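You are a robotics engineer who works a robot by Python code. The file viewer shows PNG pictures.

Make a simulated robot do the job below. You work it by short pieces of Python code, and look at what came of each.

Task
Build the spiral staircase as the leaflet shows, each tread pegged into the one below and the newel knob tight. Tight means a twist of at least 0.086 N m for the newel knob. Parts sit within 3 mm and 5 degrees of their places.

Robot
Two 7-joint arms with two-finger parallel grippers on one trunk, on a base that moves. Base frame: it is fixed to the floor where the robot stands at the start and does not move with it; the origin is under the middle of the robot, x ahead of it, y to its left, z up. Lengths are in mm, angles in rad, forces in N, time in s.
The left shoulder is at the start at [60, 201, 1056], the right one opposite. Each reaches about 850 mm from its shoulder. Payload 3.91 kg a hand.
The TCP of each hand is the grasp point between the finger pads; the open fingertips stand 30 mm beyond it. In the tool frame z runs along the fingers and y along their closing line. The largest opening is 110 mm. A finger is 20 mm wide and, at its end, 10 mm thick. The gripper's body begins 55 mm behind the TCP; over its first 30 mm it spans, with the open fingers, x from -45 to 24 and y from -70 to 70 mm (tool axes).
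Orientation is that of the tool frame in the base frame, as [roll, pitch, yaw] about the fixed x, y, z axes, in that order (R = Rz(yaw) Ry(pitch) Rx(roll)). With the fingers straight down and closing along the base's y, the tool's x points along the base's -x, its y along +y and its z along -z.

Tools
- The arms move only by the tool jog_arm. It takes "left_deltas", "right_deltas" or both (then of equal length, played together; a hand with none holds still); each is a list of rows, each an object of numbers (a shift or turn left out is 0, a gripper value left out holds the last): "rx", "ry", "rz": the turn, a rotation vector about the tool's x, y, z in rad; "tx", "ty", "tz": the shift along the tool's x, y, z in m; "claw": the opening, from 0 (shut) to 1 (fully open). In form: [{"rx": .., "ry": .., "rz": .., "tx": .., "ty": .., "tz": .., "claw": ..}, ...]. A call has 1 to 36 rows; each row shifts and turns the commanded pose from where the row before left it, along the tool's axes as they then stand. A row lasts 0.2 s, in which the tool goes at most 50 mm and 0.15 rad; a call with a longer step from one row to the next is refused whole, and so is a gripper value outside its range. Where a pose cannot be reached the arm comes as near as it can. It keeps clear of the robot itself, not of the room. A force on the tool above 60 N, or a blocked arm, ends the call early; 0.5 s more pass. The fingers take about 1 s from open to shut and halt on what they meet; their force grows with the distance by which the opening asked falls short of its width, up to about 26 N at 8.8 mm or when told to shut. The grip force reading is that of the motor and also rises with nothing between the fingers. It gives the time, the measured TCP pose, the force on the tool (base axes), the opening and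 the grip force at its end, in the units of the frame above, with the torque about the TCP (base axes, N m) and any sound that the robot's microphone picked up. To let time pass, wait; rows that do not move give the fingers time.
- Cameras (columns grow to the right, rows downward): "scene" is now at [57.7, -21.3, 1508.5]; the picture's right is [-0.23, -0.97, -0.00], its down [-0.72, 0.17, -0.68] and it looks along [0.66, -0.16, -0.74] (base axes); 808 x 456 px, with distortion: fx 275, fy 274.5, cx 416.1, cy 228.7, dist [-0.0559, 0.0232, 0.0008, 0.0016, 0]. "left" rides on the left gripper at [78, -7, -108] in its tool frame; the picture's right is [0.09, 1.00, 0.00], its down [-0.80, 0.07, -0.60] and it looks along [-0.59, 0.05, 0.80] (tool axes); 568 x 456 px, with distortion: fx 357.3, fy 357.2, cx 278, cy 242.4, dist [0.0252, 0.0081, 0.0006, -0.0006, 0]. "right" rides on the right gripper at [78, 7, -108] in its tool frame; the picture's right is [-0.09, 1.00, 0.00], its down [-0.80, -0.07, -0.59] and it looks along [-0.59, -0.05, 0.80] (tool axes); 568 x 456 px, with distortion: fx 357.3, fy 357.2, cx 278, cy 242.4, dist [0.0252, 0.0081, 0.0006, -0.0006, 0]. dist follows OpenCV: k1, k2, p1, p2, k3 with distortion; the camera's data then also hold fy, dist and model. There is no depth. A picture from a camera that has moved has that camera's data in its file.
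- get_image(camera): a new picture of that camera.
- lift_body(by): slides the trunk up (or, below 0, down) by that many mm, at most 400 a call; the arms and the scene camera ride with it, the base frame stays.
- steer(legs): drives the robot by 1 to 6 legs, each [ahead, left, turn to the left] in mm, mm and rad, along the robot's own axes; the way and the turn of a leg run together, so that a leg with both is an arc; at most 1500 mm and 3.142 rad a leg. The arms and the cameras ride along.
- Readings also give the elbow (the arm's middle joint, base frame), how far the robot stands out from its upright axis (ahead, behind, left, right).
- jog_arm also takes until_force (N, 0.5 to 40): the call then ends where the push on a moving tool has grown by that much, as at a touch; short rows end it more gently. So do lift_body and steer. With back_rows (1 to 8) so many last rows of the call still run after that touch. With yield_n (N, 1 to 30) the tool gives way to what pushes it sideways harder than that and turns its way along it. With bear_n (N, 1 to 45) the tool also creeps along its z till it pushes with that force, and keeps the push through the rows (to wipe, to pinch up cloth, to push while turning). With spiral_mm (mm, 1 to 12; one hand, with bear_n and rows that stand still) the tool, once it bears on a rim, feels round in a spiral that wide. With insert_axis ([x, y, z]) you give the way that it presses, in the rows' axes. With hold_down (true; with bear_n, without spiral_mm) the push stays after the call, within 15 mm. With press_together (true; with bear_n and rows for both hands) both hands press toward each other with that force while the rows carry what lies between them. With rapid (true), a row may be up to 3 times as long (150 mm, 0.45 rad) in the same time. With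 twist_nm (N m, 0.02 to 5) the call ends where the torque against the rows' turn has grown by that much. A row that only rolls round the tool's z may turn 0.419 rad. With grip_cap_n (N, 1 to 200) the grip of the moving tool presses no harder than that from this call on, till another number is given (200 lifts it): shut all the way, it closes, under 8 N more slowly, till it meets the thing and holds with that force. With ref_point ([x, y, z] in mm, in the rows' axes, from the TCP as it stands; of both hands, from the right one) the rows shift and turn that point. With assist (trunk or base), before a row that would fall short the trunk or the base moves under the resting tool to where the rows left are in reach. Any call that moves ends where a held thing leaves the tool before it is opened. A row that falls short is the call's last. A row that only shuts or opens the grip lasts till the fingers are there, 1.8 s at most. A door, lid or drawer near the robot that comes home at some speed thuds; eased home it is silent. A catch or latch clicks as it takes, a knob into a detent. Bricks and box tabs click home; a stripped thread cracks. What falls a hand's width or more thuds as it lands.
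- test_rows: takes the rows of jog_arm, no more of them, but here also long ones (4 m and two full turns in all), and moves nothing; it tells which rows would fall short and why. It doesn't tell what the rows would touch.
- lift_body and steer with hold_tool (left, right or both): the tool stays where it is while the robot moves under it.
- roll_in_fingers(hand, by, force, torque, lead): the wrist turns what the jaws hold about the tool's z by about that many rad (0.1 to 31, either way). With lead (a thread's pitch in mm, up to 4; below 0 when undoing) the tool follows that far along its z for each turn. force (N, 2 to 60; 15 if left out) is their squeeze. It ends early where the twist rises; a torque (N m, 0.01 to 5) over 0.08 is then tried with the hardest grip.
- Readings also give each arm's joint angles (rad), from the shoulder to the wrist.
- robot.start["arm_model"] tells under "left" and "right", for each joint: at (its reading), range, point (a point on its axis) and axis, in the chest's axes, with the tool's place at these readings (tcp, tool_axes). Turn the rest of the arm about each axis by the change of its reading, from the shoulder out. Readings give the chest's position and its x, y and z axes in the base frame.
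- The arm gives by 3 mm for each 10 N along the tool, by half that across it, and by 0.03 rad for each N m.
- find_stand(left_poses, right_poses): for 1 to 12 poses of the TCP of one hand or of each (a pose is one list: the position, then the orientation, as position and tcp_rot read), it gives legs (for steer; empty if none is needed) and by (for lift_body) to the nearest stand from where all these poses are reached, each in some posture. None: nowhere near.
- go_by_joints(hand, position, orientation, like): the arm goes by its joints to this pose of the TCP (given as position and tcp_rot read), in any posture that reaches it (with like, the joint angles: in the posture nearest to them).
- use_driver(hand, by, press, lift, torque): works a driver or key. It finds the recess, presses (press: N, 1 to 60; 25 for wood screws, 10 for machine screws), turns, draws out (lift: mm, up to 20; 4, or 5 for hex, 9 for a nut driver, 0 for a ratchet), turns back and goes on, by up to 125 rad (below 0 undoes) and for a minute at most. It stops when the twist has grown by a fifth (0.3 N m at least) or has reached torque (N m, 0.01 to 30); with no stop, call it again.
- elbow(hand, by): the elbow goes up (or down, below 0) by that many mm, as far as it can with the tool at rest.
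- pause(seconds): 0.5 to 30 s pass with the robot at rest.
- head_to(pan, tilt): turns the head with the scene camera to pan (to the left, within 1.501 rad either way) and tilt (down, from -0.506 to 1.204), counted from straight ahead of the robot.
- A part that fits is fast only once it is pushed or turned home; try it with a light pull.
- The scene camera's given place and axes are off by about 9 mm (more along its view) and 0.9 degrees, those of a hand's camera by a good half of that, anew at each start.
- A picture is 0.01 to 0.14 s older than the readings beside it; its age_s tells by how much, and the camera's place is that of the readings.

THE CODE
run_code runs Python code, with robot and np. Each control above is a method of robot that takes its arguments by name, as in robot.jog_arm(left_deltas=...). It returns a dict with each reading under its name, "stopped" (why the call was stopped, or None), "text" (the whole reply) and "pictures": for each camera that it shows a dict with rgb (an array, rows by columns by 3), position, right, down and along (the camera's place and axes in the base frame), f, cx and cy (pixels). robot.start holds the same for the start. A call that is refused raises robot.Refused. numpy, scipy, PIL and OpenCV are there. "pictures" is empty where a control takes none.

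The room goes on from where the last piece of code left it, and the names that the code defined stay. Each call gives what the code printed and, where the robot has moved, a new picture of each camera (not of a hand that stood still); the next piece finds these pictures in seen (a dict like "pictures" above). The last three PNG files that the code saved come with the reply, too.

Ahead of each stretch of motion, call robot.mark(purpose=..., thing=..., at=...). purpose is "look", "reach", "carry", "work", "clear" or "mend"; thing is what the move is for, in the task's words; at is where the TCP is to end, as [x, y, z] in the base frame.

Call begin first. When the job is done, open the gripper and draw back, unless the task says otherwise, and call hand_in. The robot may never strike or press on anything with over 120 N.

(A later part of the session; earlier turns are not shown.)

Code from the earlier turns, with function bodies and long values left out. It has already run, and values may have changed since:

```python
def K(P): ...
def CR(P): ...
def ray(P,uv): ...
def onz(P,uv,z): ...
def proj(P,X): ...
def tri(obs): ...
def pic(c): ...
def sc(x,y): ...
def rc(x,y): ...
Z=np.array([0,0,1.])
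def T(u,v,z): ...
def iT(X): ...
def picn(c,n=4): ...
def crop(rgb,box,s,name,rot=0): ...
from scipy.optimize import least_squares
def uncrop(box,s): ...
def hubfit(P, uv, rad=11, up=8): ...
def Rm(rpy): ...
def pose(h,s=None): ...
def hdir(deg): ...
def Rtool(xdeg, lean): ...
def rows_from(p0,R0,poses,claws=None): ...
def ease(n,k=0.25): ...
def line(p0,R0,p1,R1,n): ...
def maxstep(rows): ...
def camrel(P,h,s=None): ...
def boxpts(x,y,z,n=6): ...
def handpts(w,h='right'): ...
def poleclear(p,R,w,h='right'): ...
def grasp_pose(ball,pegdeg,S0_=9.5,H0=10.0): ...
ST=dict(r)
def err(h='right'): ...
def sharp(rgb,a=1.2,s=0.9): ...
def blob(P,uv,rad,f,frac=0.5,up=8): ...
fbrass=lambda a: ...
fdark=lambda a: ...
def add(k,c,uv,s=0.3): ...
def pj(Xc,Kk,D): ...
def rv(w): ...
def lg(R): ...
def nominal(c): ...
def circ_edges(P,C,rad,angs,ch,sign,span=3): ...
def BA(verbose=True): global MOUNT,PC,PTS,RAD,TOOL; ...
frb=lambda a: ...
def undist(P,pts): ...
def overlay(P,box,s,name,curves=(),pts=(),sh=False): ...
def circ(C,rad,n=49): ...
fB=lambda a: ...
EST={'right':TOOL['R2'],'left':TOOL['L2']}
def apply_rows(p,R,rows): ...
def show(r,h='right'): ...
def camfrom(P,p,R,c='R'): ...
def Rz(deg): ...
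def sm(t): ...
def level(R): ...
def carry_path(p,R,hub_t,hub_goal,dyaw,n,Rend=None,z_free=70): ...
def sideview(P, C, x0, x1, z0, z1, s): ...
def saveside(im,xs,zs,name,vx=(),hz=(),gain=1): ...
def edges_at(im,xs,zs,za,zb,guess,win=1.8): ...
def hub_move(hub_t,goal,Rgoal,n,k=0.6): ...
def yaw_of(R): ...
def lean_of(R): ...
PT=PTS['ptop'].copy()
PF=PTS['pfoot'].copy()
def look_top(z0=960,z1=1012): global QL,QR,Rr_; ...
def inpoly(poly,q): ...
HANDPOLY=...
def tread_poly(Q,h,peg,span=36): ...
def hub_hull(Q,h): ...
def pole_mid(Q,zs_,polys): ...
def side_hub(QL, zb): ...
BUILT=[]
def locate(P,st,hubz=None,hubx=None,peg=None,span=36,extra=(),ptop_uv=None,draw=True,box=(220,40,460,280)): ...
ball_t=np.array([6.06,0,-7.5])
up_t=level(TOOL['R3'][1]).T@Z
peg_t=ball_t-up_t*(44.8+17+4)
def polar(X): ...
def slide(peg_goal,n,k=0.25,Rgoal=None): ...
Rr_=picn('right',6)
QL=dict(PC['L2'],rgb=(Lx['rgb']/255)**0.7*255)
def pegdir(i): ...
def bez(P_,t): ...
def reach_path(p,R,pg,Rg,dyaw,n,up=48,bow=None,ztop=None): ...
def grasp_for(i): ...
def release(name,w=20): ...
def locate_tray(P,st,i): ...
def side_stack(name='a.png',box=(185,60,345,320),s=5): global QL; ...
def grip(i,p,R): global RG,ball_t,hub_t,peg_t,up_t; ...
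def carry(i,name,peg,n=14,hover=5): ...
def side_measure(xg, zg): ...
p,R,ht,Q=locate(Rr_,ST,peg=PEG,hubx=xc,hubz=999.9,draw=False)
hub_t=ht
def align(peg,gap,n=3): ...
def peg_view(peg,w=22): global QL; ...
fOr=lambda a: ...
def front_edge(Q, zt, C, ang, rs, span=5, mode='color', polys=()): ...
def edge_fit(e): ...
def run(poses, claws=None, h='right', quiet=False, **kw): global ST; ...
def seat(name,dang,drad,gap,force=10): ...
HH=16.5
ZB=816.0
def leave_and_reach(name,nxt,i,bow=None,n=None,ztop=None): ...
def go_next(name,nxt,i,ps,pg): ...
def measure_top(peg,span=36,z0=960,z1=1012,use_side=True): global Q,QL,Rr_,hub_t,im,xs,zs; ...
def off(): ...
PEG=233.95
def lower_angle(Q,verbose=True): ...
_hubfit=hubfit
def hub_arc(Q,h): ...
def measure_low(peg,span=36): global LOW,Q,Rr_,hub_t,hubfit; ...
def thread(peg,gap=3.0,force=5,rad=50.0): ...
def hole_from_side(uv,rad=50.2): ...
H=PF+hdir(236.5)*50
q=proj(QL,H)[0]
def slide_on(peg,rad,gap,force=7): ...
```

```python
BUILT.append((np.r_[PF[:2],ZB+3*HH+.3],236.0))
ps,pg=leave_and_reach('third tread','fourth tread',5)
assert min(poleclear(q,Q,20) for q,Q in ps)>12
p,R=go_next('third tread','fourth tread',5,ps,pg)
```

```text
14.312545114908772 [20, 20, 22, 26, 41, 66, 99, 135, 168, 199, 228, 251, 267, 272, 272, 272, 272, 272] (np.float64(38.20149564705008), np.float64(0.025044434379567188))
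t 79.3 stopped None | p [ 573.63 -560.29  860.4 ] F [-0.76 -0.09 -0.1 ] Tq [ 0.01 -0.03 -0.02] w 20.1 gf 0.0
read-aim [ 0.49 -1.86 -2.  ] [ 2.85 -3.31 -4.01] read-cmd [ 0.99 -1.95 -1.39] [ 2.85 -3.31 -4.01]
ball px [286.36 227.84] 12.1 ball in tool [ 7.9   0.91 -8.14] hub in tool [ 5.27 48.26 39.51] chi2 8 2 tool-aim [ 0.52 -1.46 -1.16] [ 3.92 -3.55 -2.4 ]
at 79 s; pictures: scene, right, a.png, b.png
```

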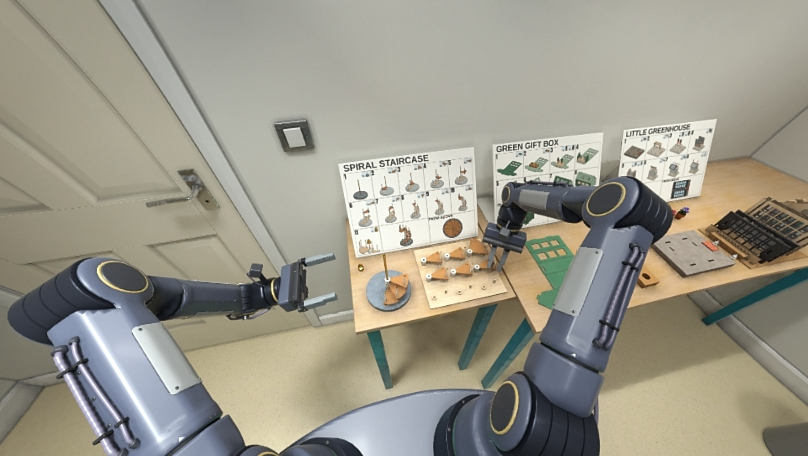

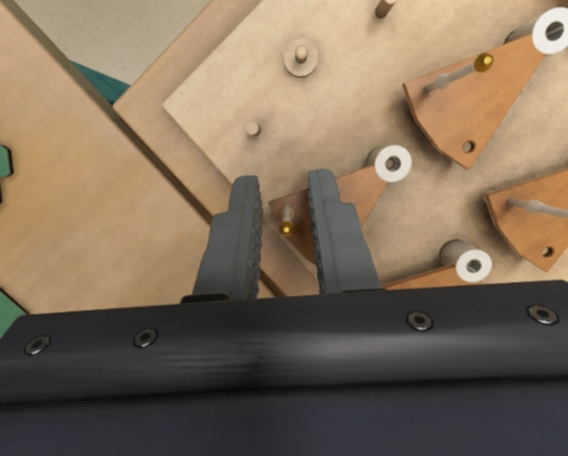

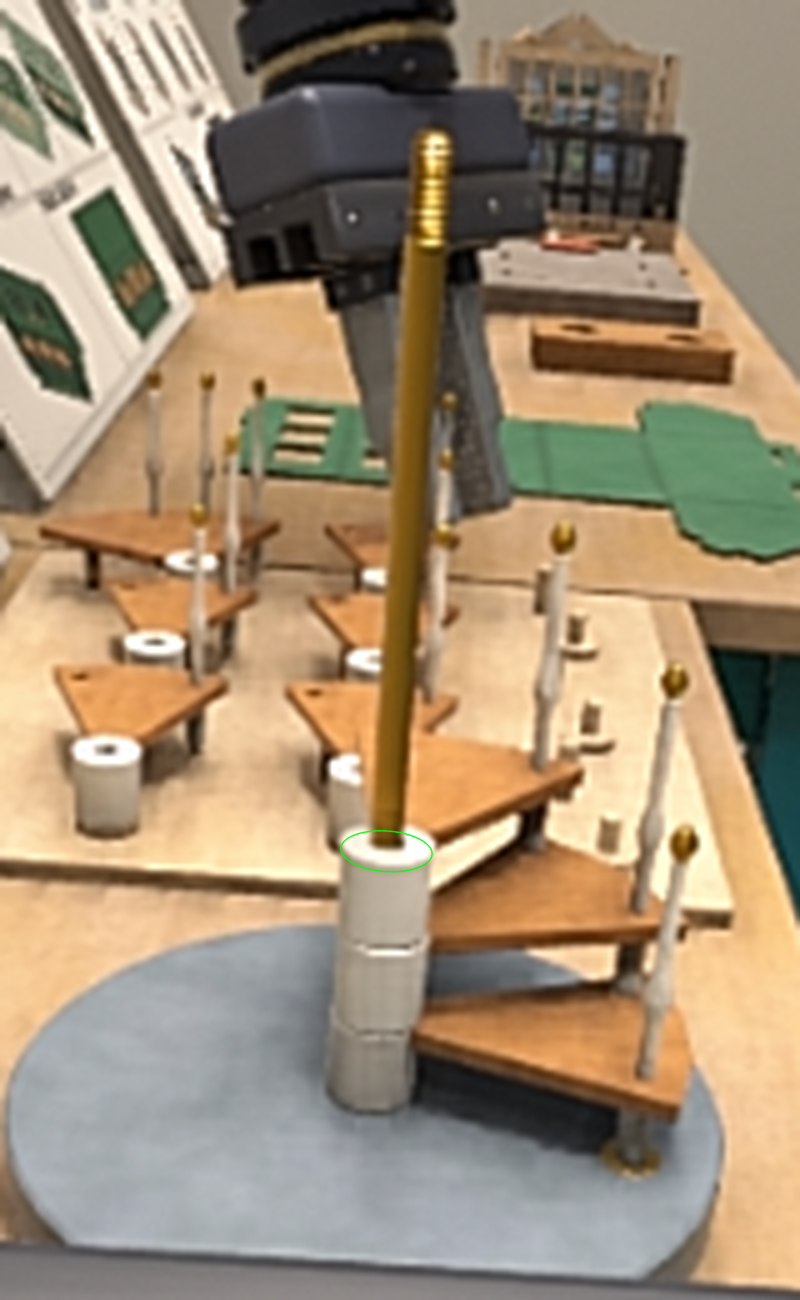

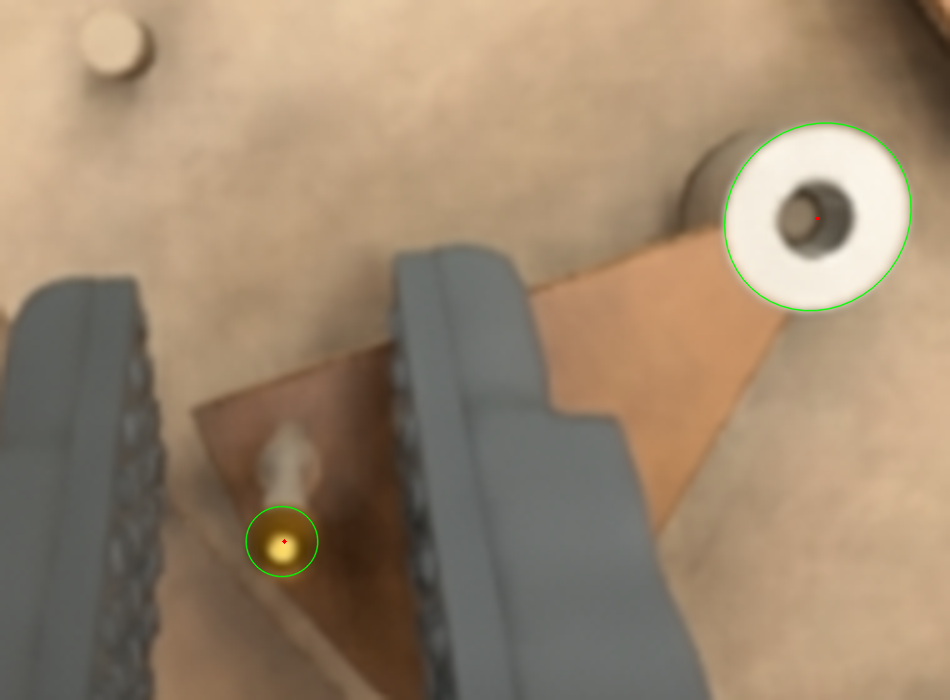

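```python
BUILT[-1]=(np.r_[PF[:2],866.3],236.0)
r=grip(5,p,R);assert 2<r['right_grip_width']<4
PEG=273.0
r=carry(5,'fourth tread',PEG,n=15)
p,R=measure_top(PEG);la=lower_angle(Q);print(off())
```

```text
t 80.0 stopped None | p [ 573.59 -558.3   861.9 ] F [-0.43 -0.4   0.6 ] Tq [-0.01 -0.02  0.02] w 3.0 gf 25.6
ball px [283.58 231.54] 11.1 ball in tool [ 6.6  -0.27 -7.52] hub in tool [ 4.26 47.44 39.78] chi2 17 2 tool-aim [ 0.4  -0.01 -0.09] [-5.33  0.43 -2.32]
lean 21.828901357641858 tilt y -2.9589513875035713 ball_t [ 6.35  0.   -7.46] peg_t [-18.12   0.    53.62]
(np.float64(31.007227083633968), np.float64(0.04039164879671922)) 20
t 84.5 stopped None | p [ 586.34 -283.12 1036.4 ] F [ 0.43  0.4  -1.4 ] Tq [0.01 0.01 0.01] w 3.0 gf 26.0
read-aim [ 0.28  1.99 -0.56] [1.06 1.8  0.22] read-cmd [ 1.7   0.43 -1.18] [ 0.89 -1.61 -4.51]
[-0.023, 0.763, 0.463, 1.264, -0.365, 1.628, 0.833]
hub-pole [ 0.93  1.23 22.49] hub z 1002.1 in hand [ 4.03 47.48 39.66] chi2 9/95 rim 55 pole 19 pts 2 fit-read [ 0.49 -0.8   0.9 ] [1.03 0.54 0.03]
side: flanks 0.52 -1.18 middle -1.08 under 986.2 top 1002.5
hub-pole [ 0.88  1.15 22.84] hub z 1002.4 in hand [ 4.16 47.41 39.39] chi2 9/97 rim 55 pole 19 pts 2 fit-read [ 0.47 -0.81  0.95] [1.01 0.49 0.02]
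peg (48.67, 273.78, 165.6) tilt [ 2.07  2.29 -0.  ]
lower edge offs [-0.34  0.65] sd 0.09 -> angle 236.74 ball (52.23, 237.53, 95.9)
1.4466705494525067
at 84 s; pictures: scene, right, a.png, b.png
```

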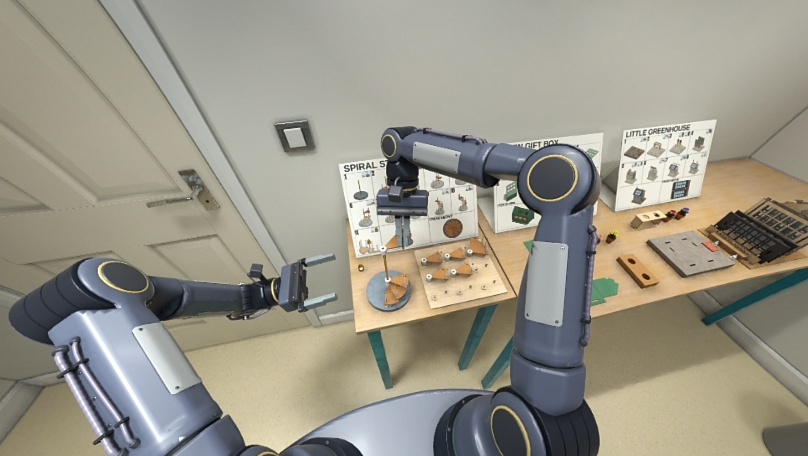

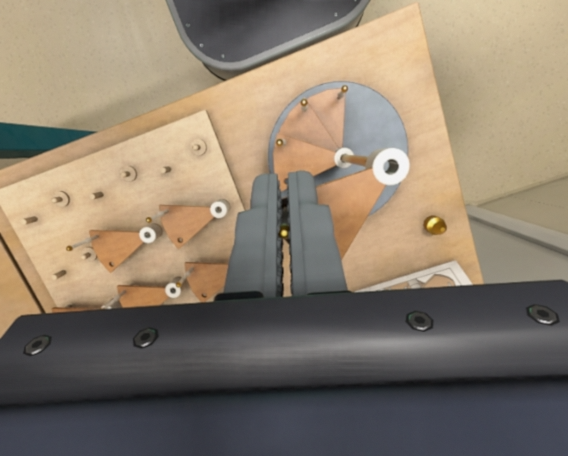

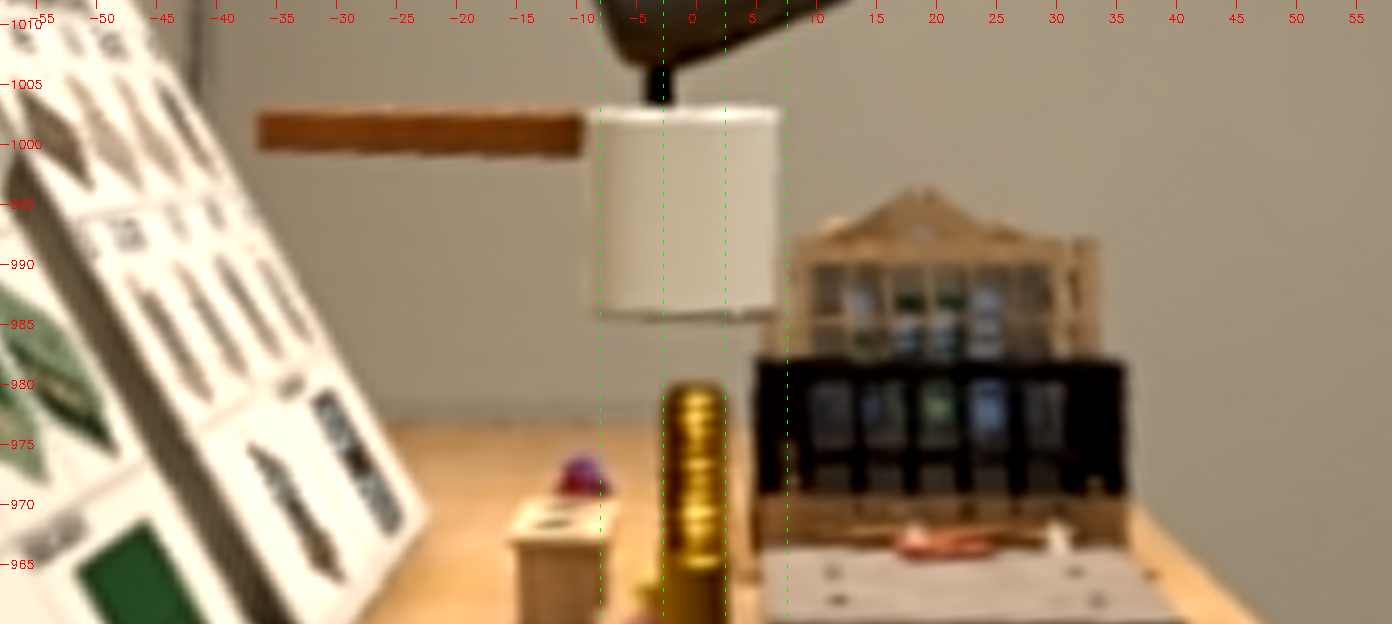

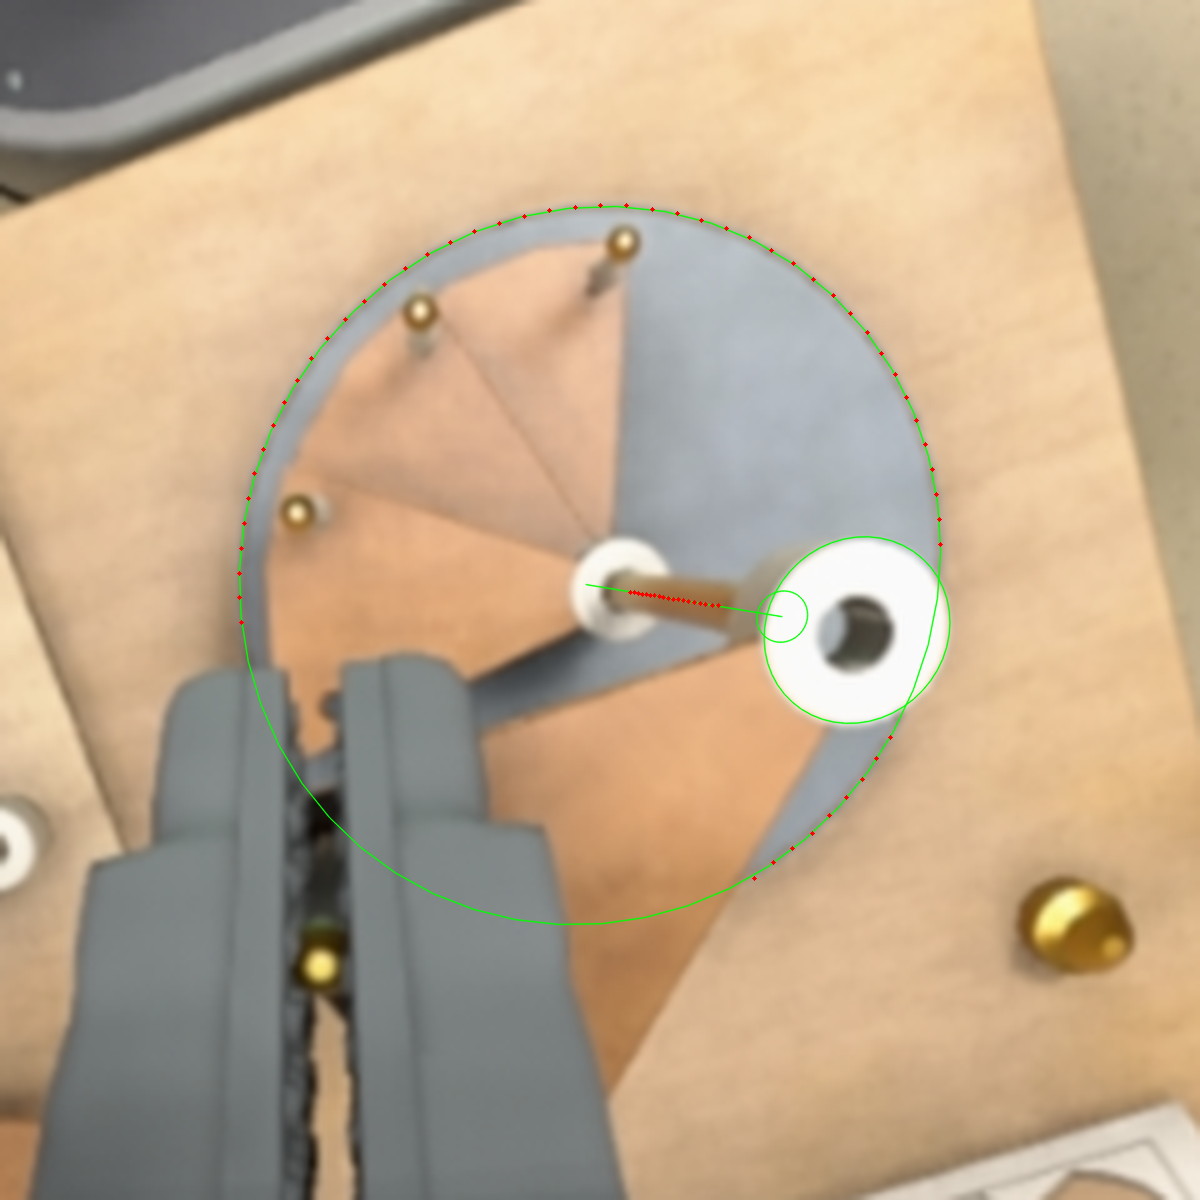

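```python
print('hole seen',polar(onz(Q,uncrop((220,40),5)(336,706),BUILT[-1][0][2]-2.5)))
_sm=side_measure
def side_measure(xg,zg):
    xc,zb=_sm(xg,zg);return xc-0.15,zb
def align_and_thread(peg,span=36,rad=49.9,use_side=True):
    global p,R
    for k in range(3):
        h=EST['right'][0]+EST['right'][1]@hub_t;gap=h[2]-17-PT[2]
        if off()<0.7 and gap<3.5: break
        r=align(peg,max(1.0,min(1.5,gap-.3)));show(r)
        p,R=measure_top(peg,span,use_side=use_side)
    if off()>0.8: print('not aligned');return None
    return thread(peg,gap=2.0,rad=rad,force=7)
PEG=la+35.8
r=align_and_thread(PEG)
if r: p,R=measure_low(PEG)
```

```text
hole seen (49.93, 271.91, 48.6)
t 85.4 stopped None | p [ 584.36 -285.25 1032.  ] F [ 0.2  -0.37  0.  ] Tq [-0.01 -0.01  0.  ] w 3.0 gf 26.3
hub-pole [-1.69 -0.19 18.64] hub z 998.2 in hand [ 4.1  47.45 39.35] chi2 7/92 rim 56 pole 15 pts 2 fit-read [-0.15 -0.03  1.16] [0.51 0.72 0.58]
side: flanks 1.69 1.64 middle 1.69 under 981.8 top 998.2
hub-pole [-1.71 -0.19 18.5 ] hub z 998.1 in hand [ 4.07 47.47 39.44] chi2 7/94 rim 56 pole 15 pts 2 fit-read [-0.19 -0.04  1.12] [0.56 0.58 0.6 ]
peg (49.96, 270.65, 161.4) tilt [ 1.62  2.38 -0.  ]
t 86.4 stopped None | p [ 584.35 -284.93 1031.8 ] F [-0.43 -0.4   0.3 ] Tq [ 0.02 -0.01  0.01] w 3.0 gf 26.1
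hub-pole [-0.35  0.52 17.03] hub z 996.6 in hand [ 4.02 47.48 39.42] chi2 8/95 rim 58 pole 16 pts 2 fit-read [ 1.11  0.37 -0.13] [0.05 0.45 0.22]
side: flanks 0.4 0.2 middle 0.35 under 979.8 top 996.3
hub-pole [-0.35  0.58 16.56] hub z 996.2 in hand [ 3.87 47.57 39.76] chi2 9/97 rim 58 pole 16 pts 2 fit-read [ 1.07  0.34 -0.23] [0.16 0.26 0.25]
peg (49.31, 272.12, 159.8) tilt [ 1.22  2.05 -0.  ]
t 92.9 stopped None | p [ 586.69 -284.78  926.  ] F [-0.53  2.45 -0.7 ] Tq [0.07 0.07 0.02] w 3.0 gf 25.7
read-aim [0.88 0.38 1.19] [-3.19 -3.57 -9.74] read-cmd [ 1.26  0.27 -0.31] [ 0.08 -2.15 -7.15]
hub-pole [ -0.07  -0.26 -89.23] hub z 890.4 in hand [ 5.28 46.92 40.61] chi2 26/98 rim 65 pole 12 pts 2 fit-read [ 0.1  -0.37  0.27] [-0.5  -2.85  2.02]
rigid rod (50.09, 273.97, 75.3) peg (50.15, 274.07, 54.5) ball (49.96, 273.76, 120.3) | seen ball (50.1, 273.93, 120.3) edge offs [-1.04  1.08] sd 0.05 -> rod angle 275.21 | hub gap 7.6
lower edge offs [-0.83 -0.64] sd 0.05 -> angle 235.26 ball (51.73, 235.99, 95.9)
at 93 s; pictures: scene, right, b.png, a.png
```

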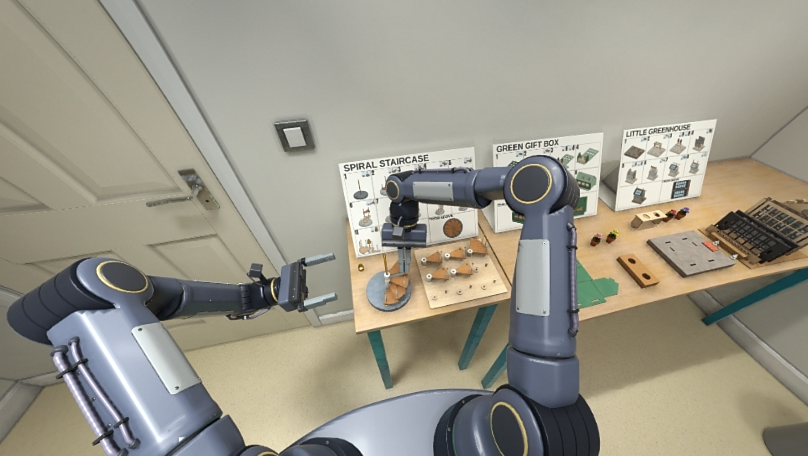

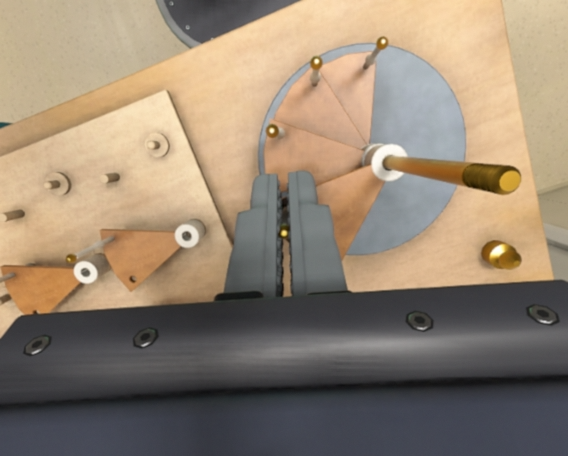

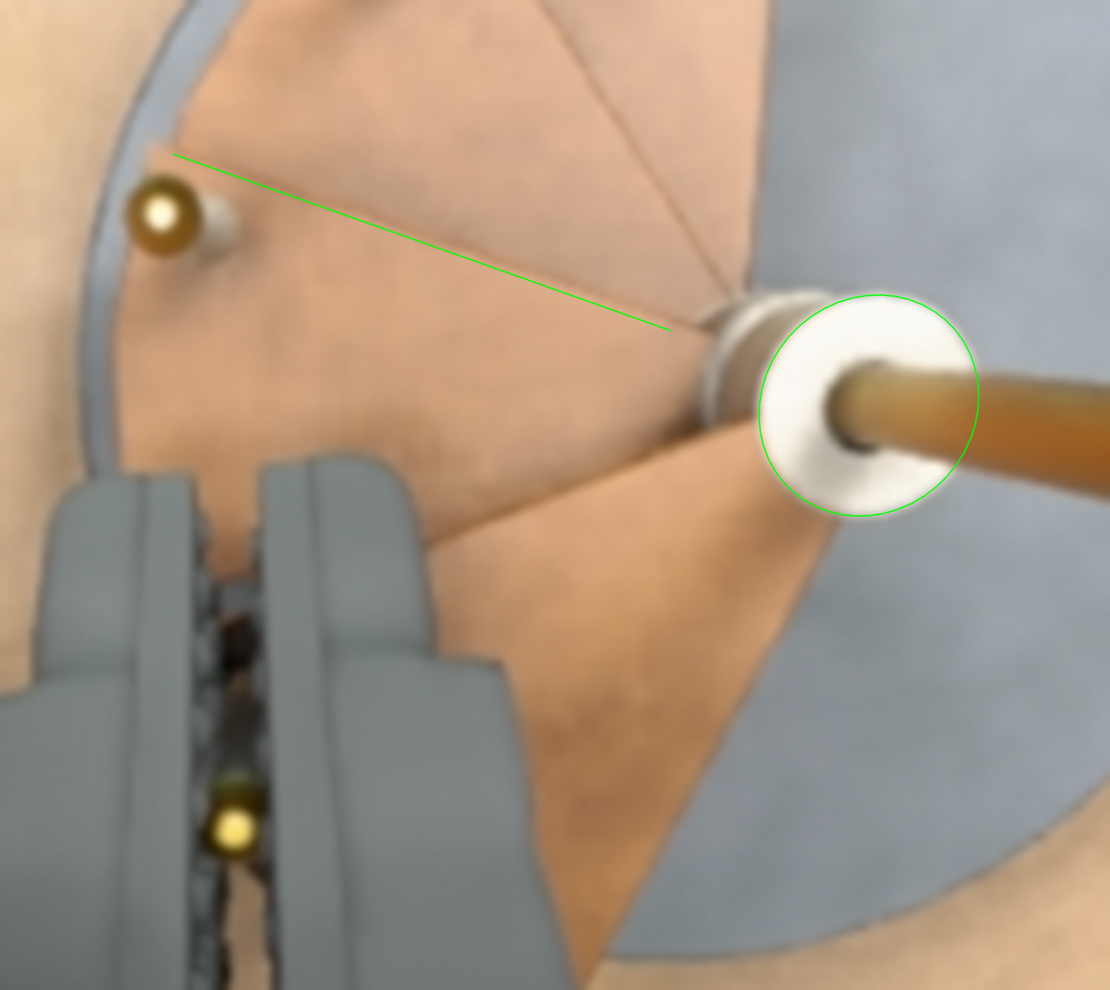

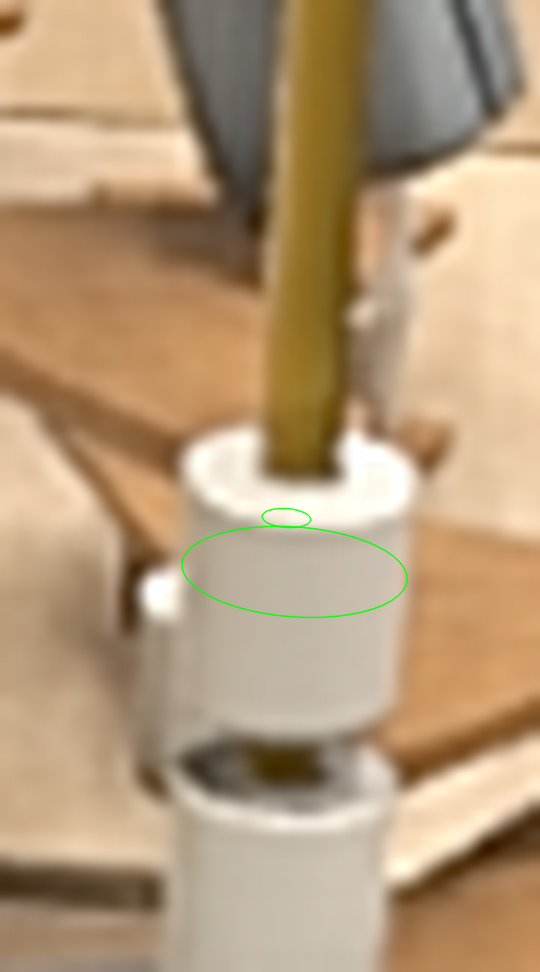

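```python
def balls(Q):
    out=[]
    for hh,a in BUILT:
        b=PF+hdir(a+1.5)*51.3;b[2]=hh[2]+44.8;q=proj(Q,b)[0]
        try:
            ub,d=blob(Q,q,int(6+700/np.linalg.norm(b-Q['position'])),fbrass,.55);out.append(polar(onz(Q,ub,b[2]))[:2])
        except Exception: out.append(None)
    return out
print(balls(Q))
e=front_edge(Q,BUILT[0][0][2]-.5,PF,161.95-6.3,np.arange(16,50,2.),span=7,mode='grad');print(np.polyval(edge_fit(e)[0],[0,50])-[-1.5,-.05])
Lx=picn('left',16);QL=dict(PC['L2'],rgb=Lx['rgb'])
overlay(QL,(180,150,345,320),7,'a.png',[circ(PTS['bhole'],5.2),circ(PF+Z*.5,65.2)],sh=True)
overlay(PC['L2'],(180,150,345,320),7,'b.png',[circ(PTS['bhole'],5.2),circ(PF+Z*.5,65.2)],sh=True)
```

```text
[(50.01, 165.03), (51.45, 200.55), (51.82, 235.73)]
[-0.54  0.95]
at 93 s; pictures: a.png, b.png
```

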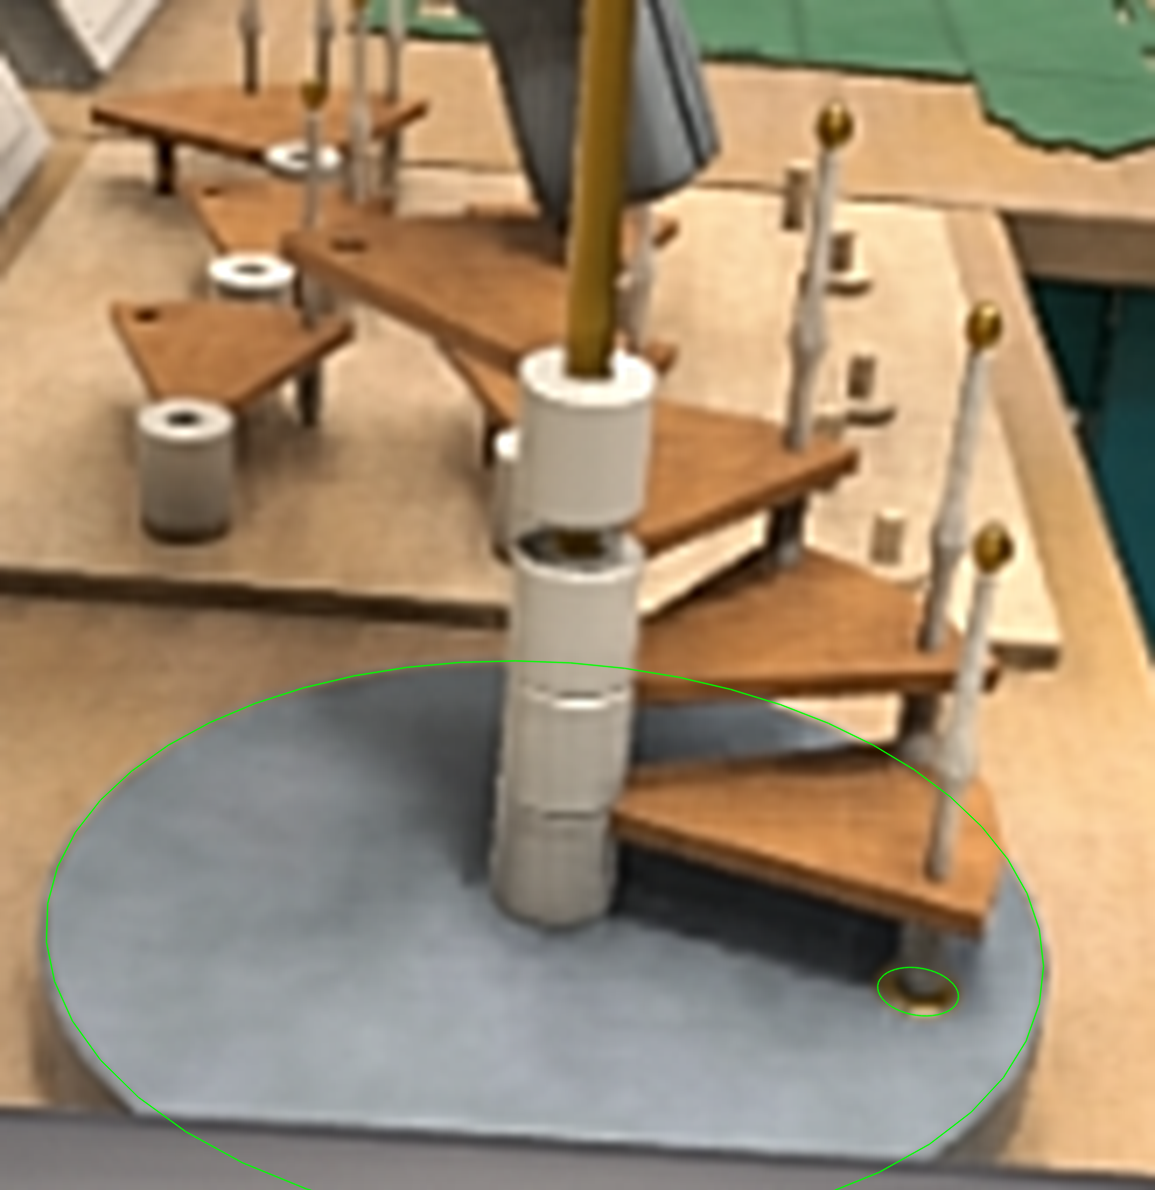

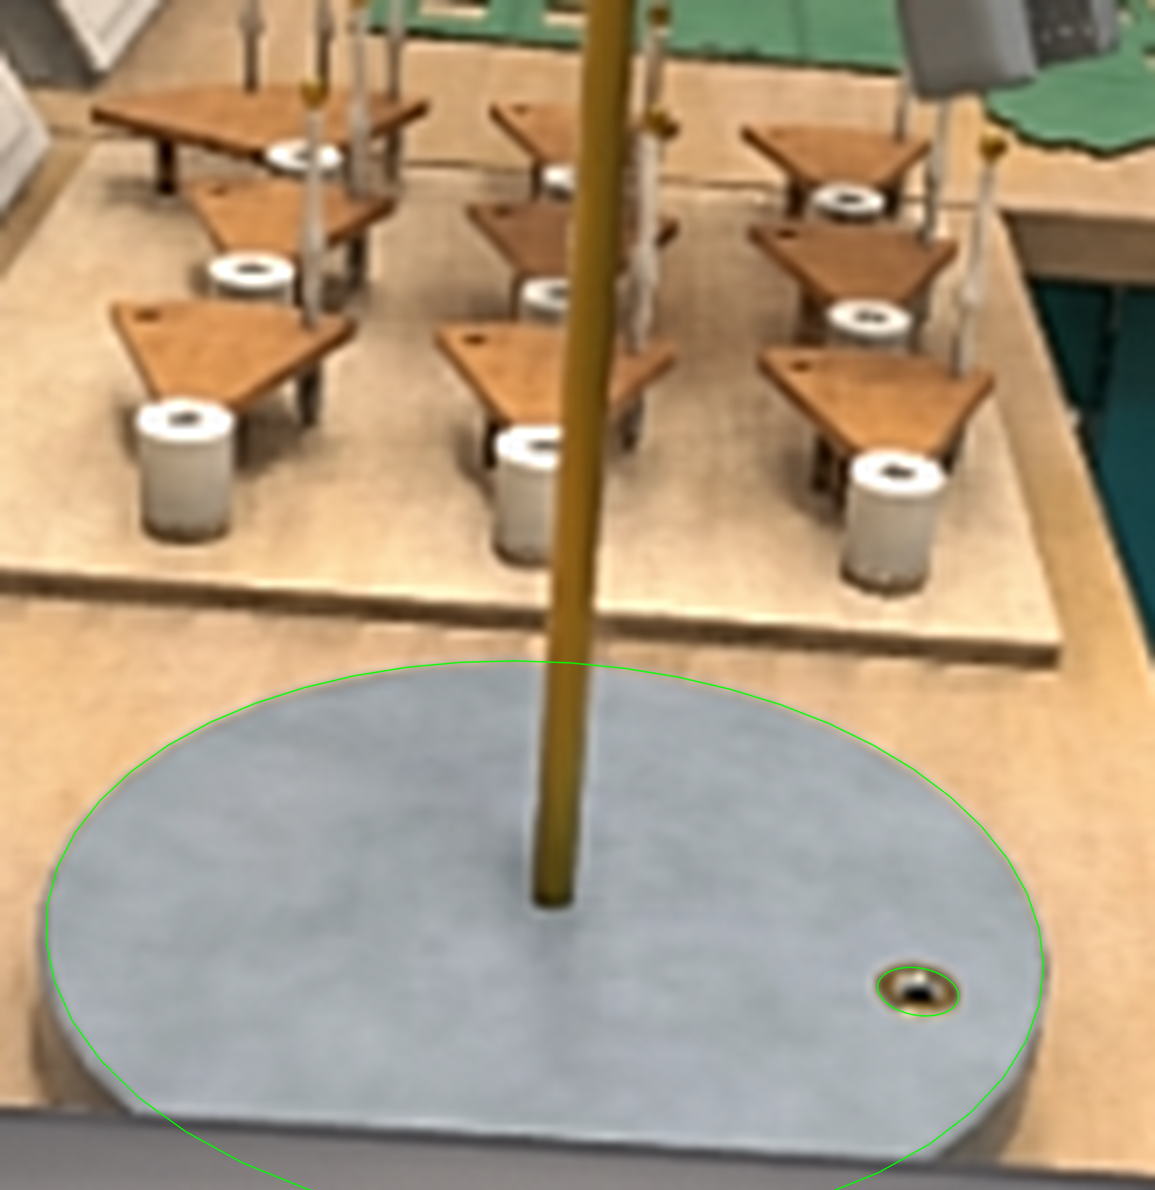

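```python
def swing(dang,drad,dz):
    p,R=EST['right'];a=polar(p+R@peg_t)[1];ps=[]
    for s in(.4,.85,1):
        ps.append((PF+Rz(dang*s)@(p-PF)+hdir(a)*drad*s-Z*dz*s,Rz(dang*s)@R))
    r=run(ps,until_force=7,quiet=True);show(r);return r
r=swing(-2.7,-0.3,1.2);p,R=measure_low(PEG)
```

```text
t 93.8 stopped None | p [ 584.5  -285.49  924.3 ] F [-1.06  1.35  0.8 ] Tq [ 0.14  0.01 -0.02] w 3.0 gf 25.8
hub-pole [ -0.15  -0.24 -90.43] hub z 889.2 in hand [ 4.61 47.2  40.22] chi2 15/96 rim 65 pole 12 pts 1 fit-read [-0.37  0.11  0.64] [ 0.55 -1.43  0.97]
rigid rod (50.1, 270.81, 74.0) peg (50.15, 270.82, 53.2) ball (49.98, 270.79, 119.0) | seen ball (50.1, 270.97, 119.0) edge offs [-1.    0.95] sd 0.06 -> rod angle 271.90 | hub gap 6.4
lower edge offs [-0.76 -0.74] sd 0.07 -> angle 235.16 ball (51.83, 235.89, 95.9)
at 94 s; pictures: scene, right, b.png, a.png
```

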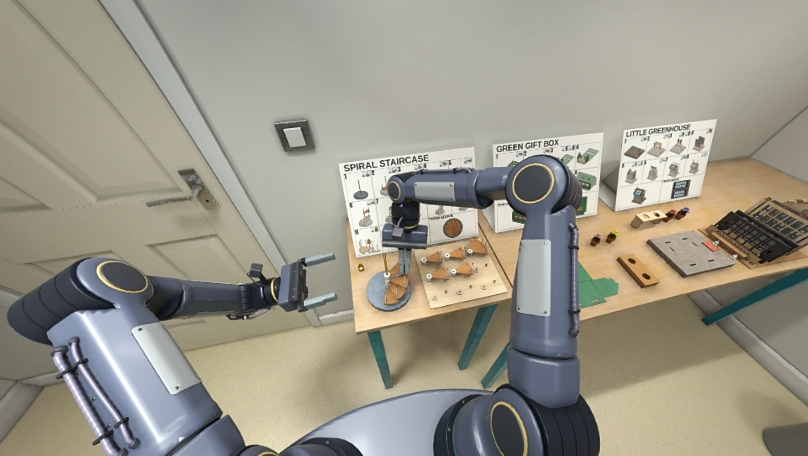

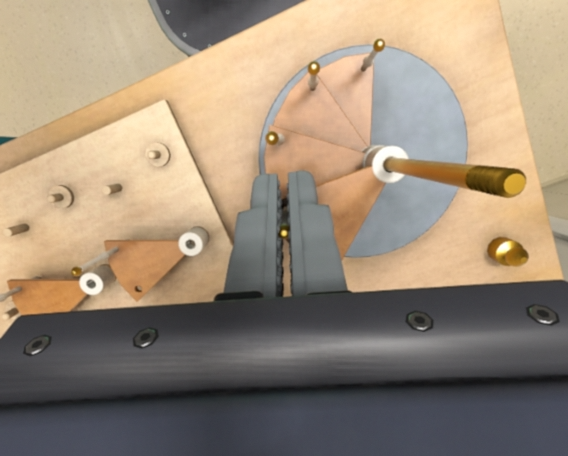

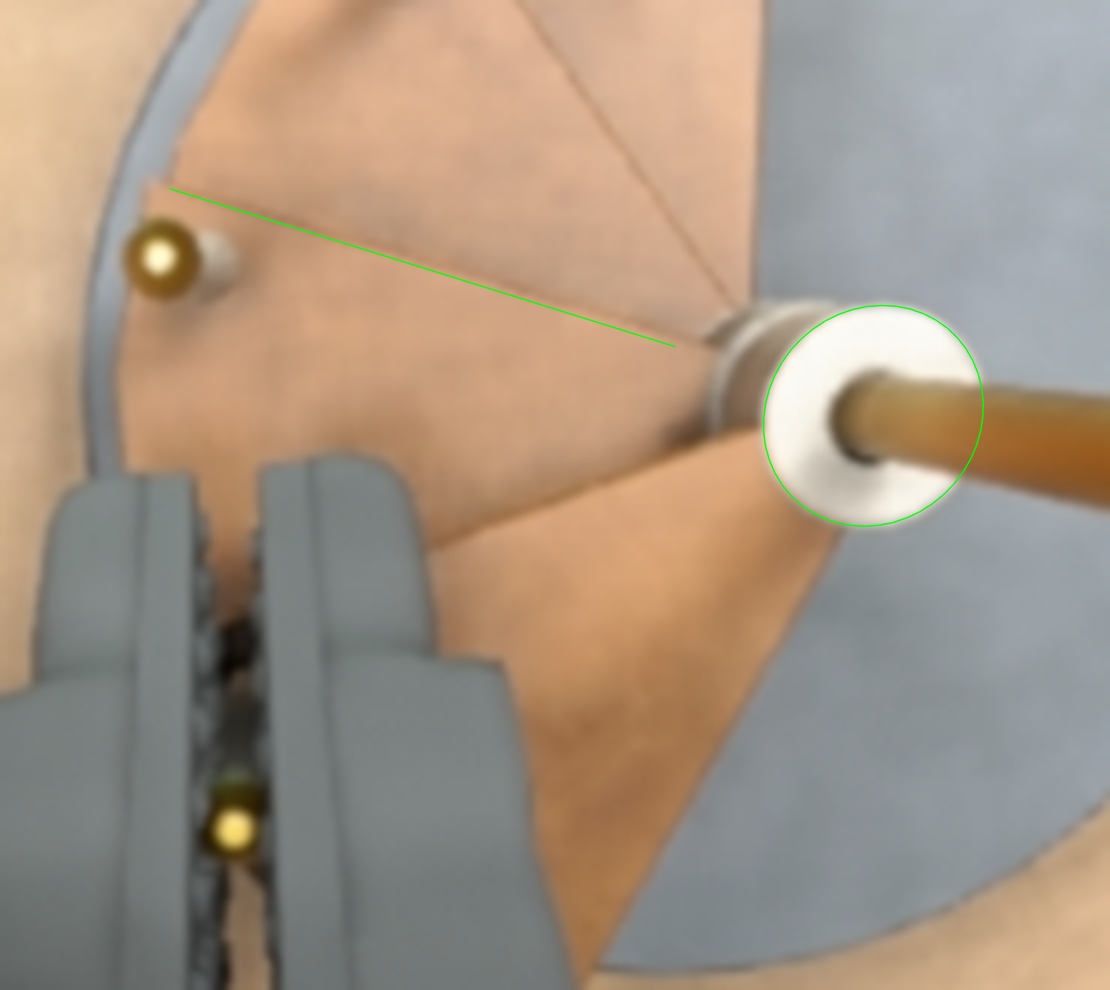

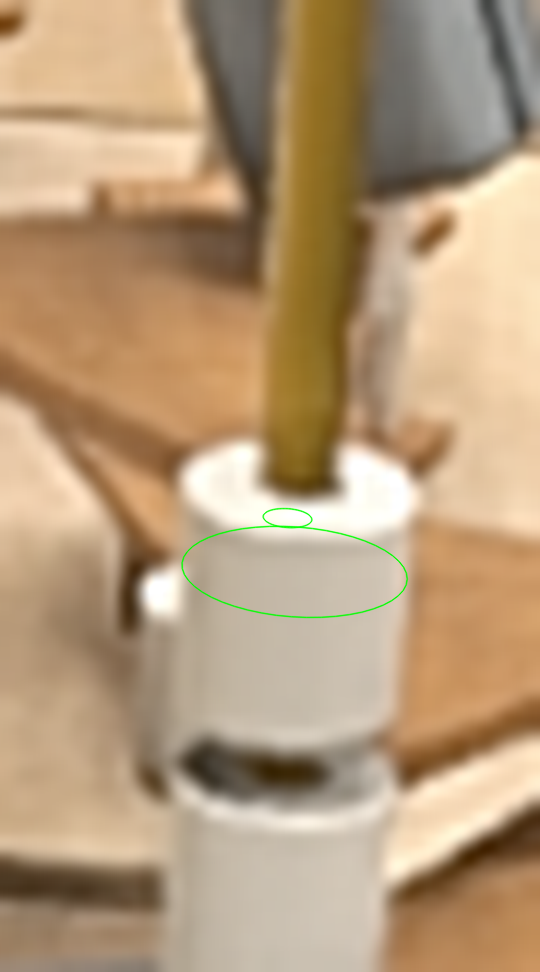

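```python
r=seat('fourth tread',-0.2,-0.1,LOW['gap'])
p,R=measure_low(PEG)
```

```text
t 97.0 stopped stopped in row 12 (right hand): the force on the tool changed by as much as was asked; the commanded pose now lies on the row's line, as far along as the tool got | p [ 584.38 -286.61  919.8 ] F [0.86 0.79 2.5 ] Tq [ 0.13  0.04 -0.01] w 3.0 gf 25.7
["stopped in row 12 (right hand): the force on the tool changed by as much as was asked; the commanded pose now lies on the row's line, as far along as the tool got"]
sank by 5.1
hub-pole [  0.25  -0.08 -95.86] hub z 883.7 in hand [ 4.49 47.31 40.13] chi2 18/97 rim 65 pole 13 pts 1 fit-read [-0.56  1.06 -0.67] [ 0.27 -0.66  0.85]
rigid rod (50.0, 270.65, 68.2) peg (49.91, 270.78, 47.4) ball (50.19, 270.39, 113.2) | seen ball (50.35, 270.61, 113.2) edge offs [-0.43  0.73] sd 0.03 -> rod angle 271.48 | hub gap 0.9
lower edge offs [-0.56 -0.46] sd 0.06 -> angle 235.47 ball (50.59, 235.47, 95.9)
at 97 s; pictures: scene, right, b.png, a.png
```

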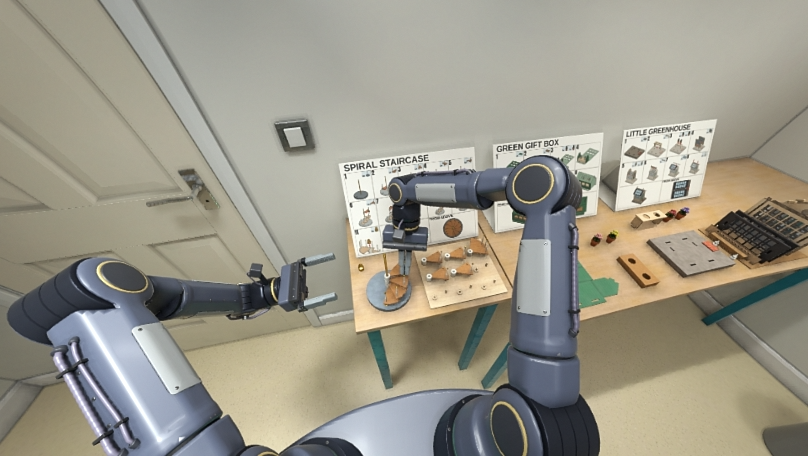

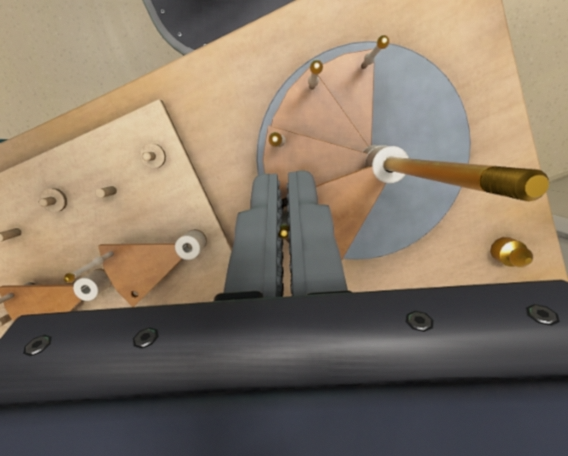

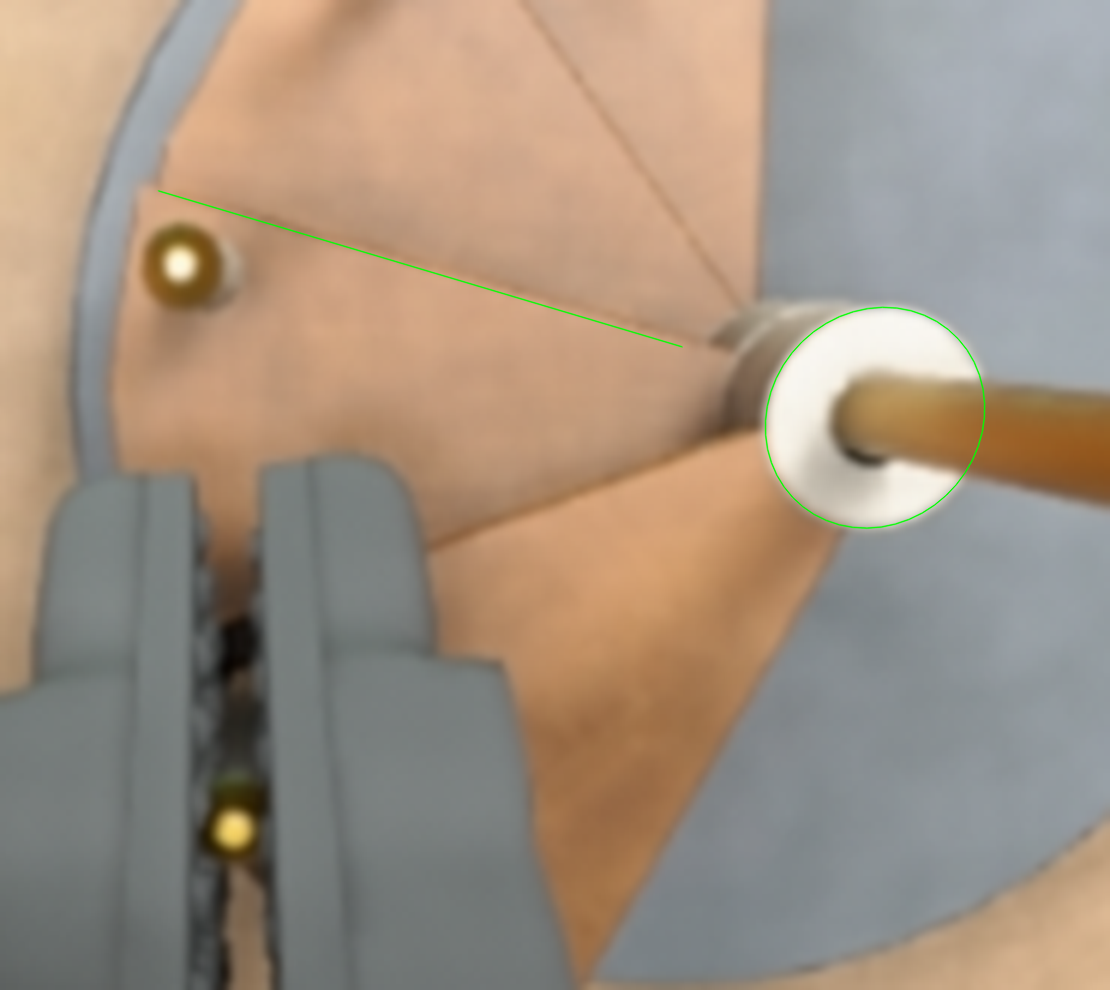

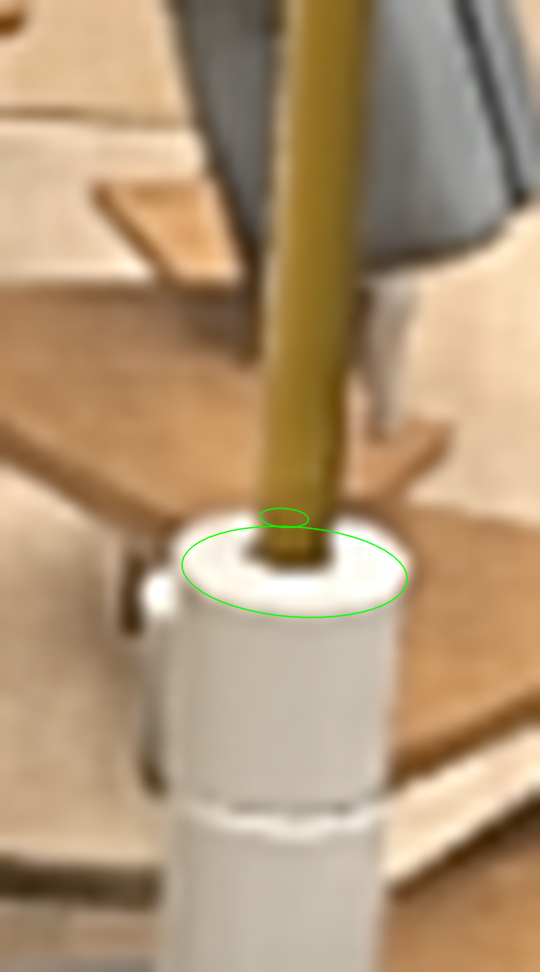

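```python
BUILT.append((np.r_[PF[:2],883.2],271.0))
ps,pg=leave_and_reach('fourth tread','fifth tread',4)
assert min(poleclear(q,Q,20) for q,Q in ps)>12
p,R=go_next('fourth tread','fifth tread',4,ps,pg)
```

```text
-18.11519240005839 [21, 22, 22, 29, 46, 72, 103, 132, 156, 176, 191, 197, 197, 197, 197, 197] (np.float64(33.04509630414278), np.float64(0.03943026528058257))
t 101.8 stopped None | p [ 572.94 -482.54  863.1 ] F [ 0.03 -0.95  0.  ] Tq [-0.01  0.01 -0.02] w 19.6 gf 0.1
read-aim [-1.01  0.07  0.7 ] [ 3.45 -2.5   2.99] read-cmd [-1.58  1.13  0.03] [ 3.45 -2.5   2.99]
ball px [293.6  234.32] 16.6 ball in tool [ 5.5   1.9  -6.05] hub in tool [ 2.99 49.16 41.77] chi2 230 2 tool-aim [-1.23 -1.39  1.68] [ 5.42 -5.41 -0.96]
at 102 s; pictures: scene, right, a.png, b.png
```

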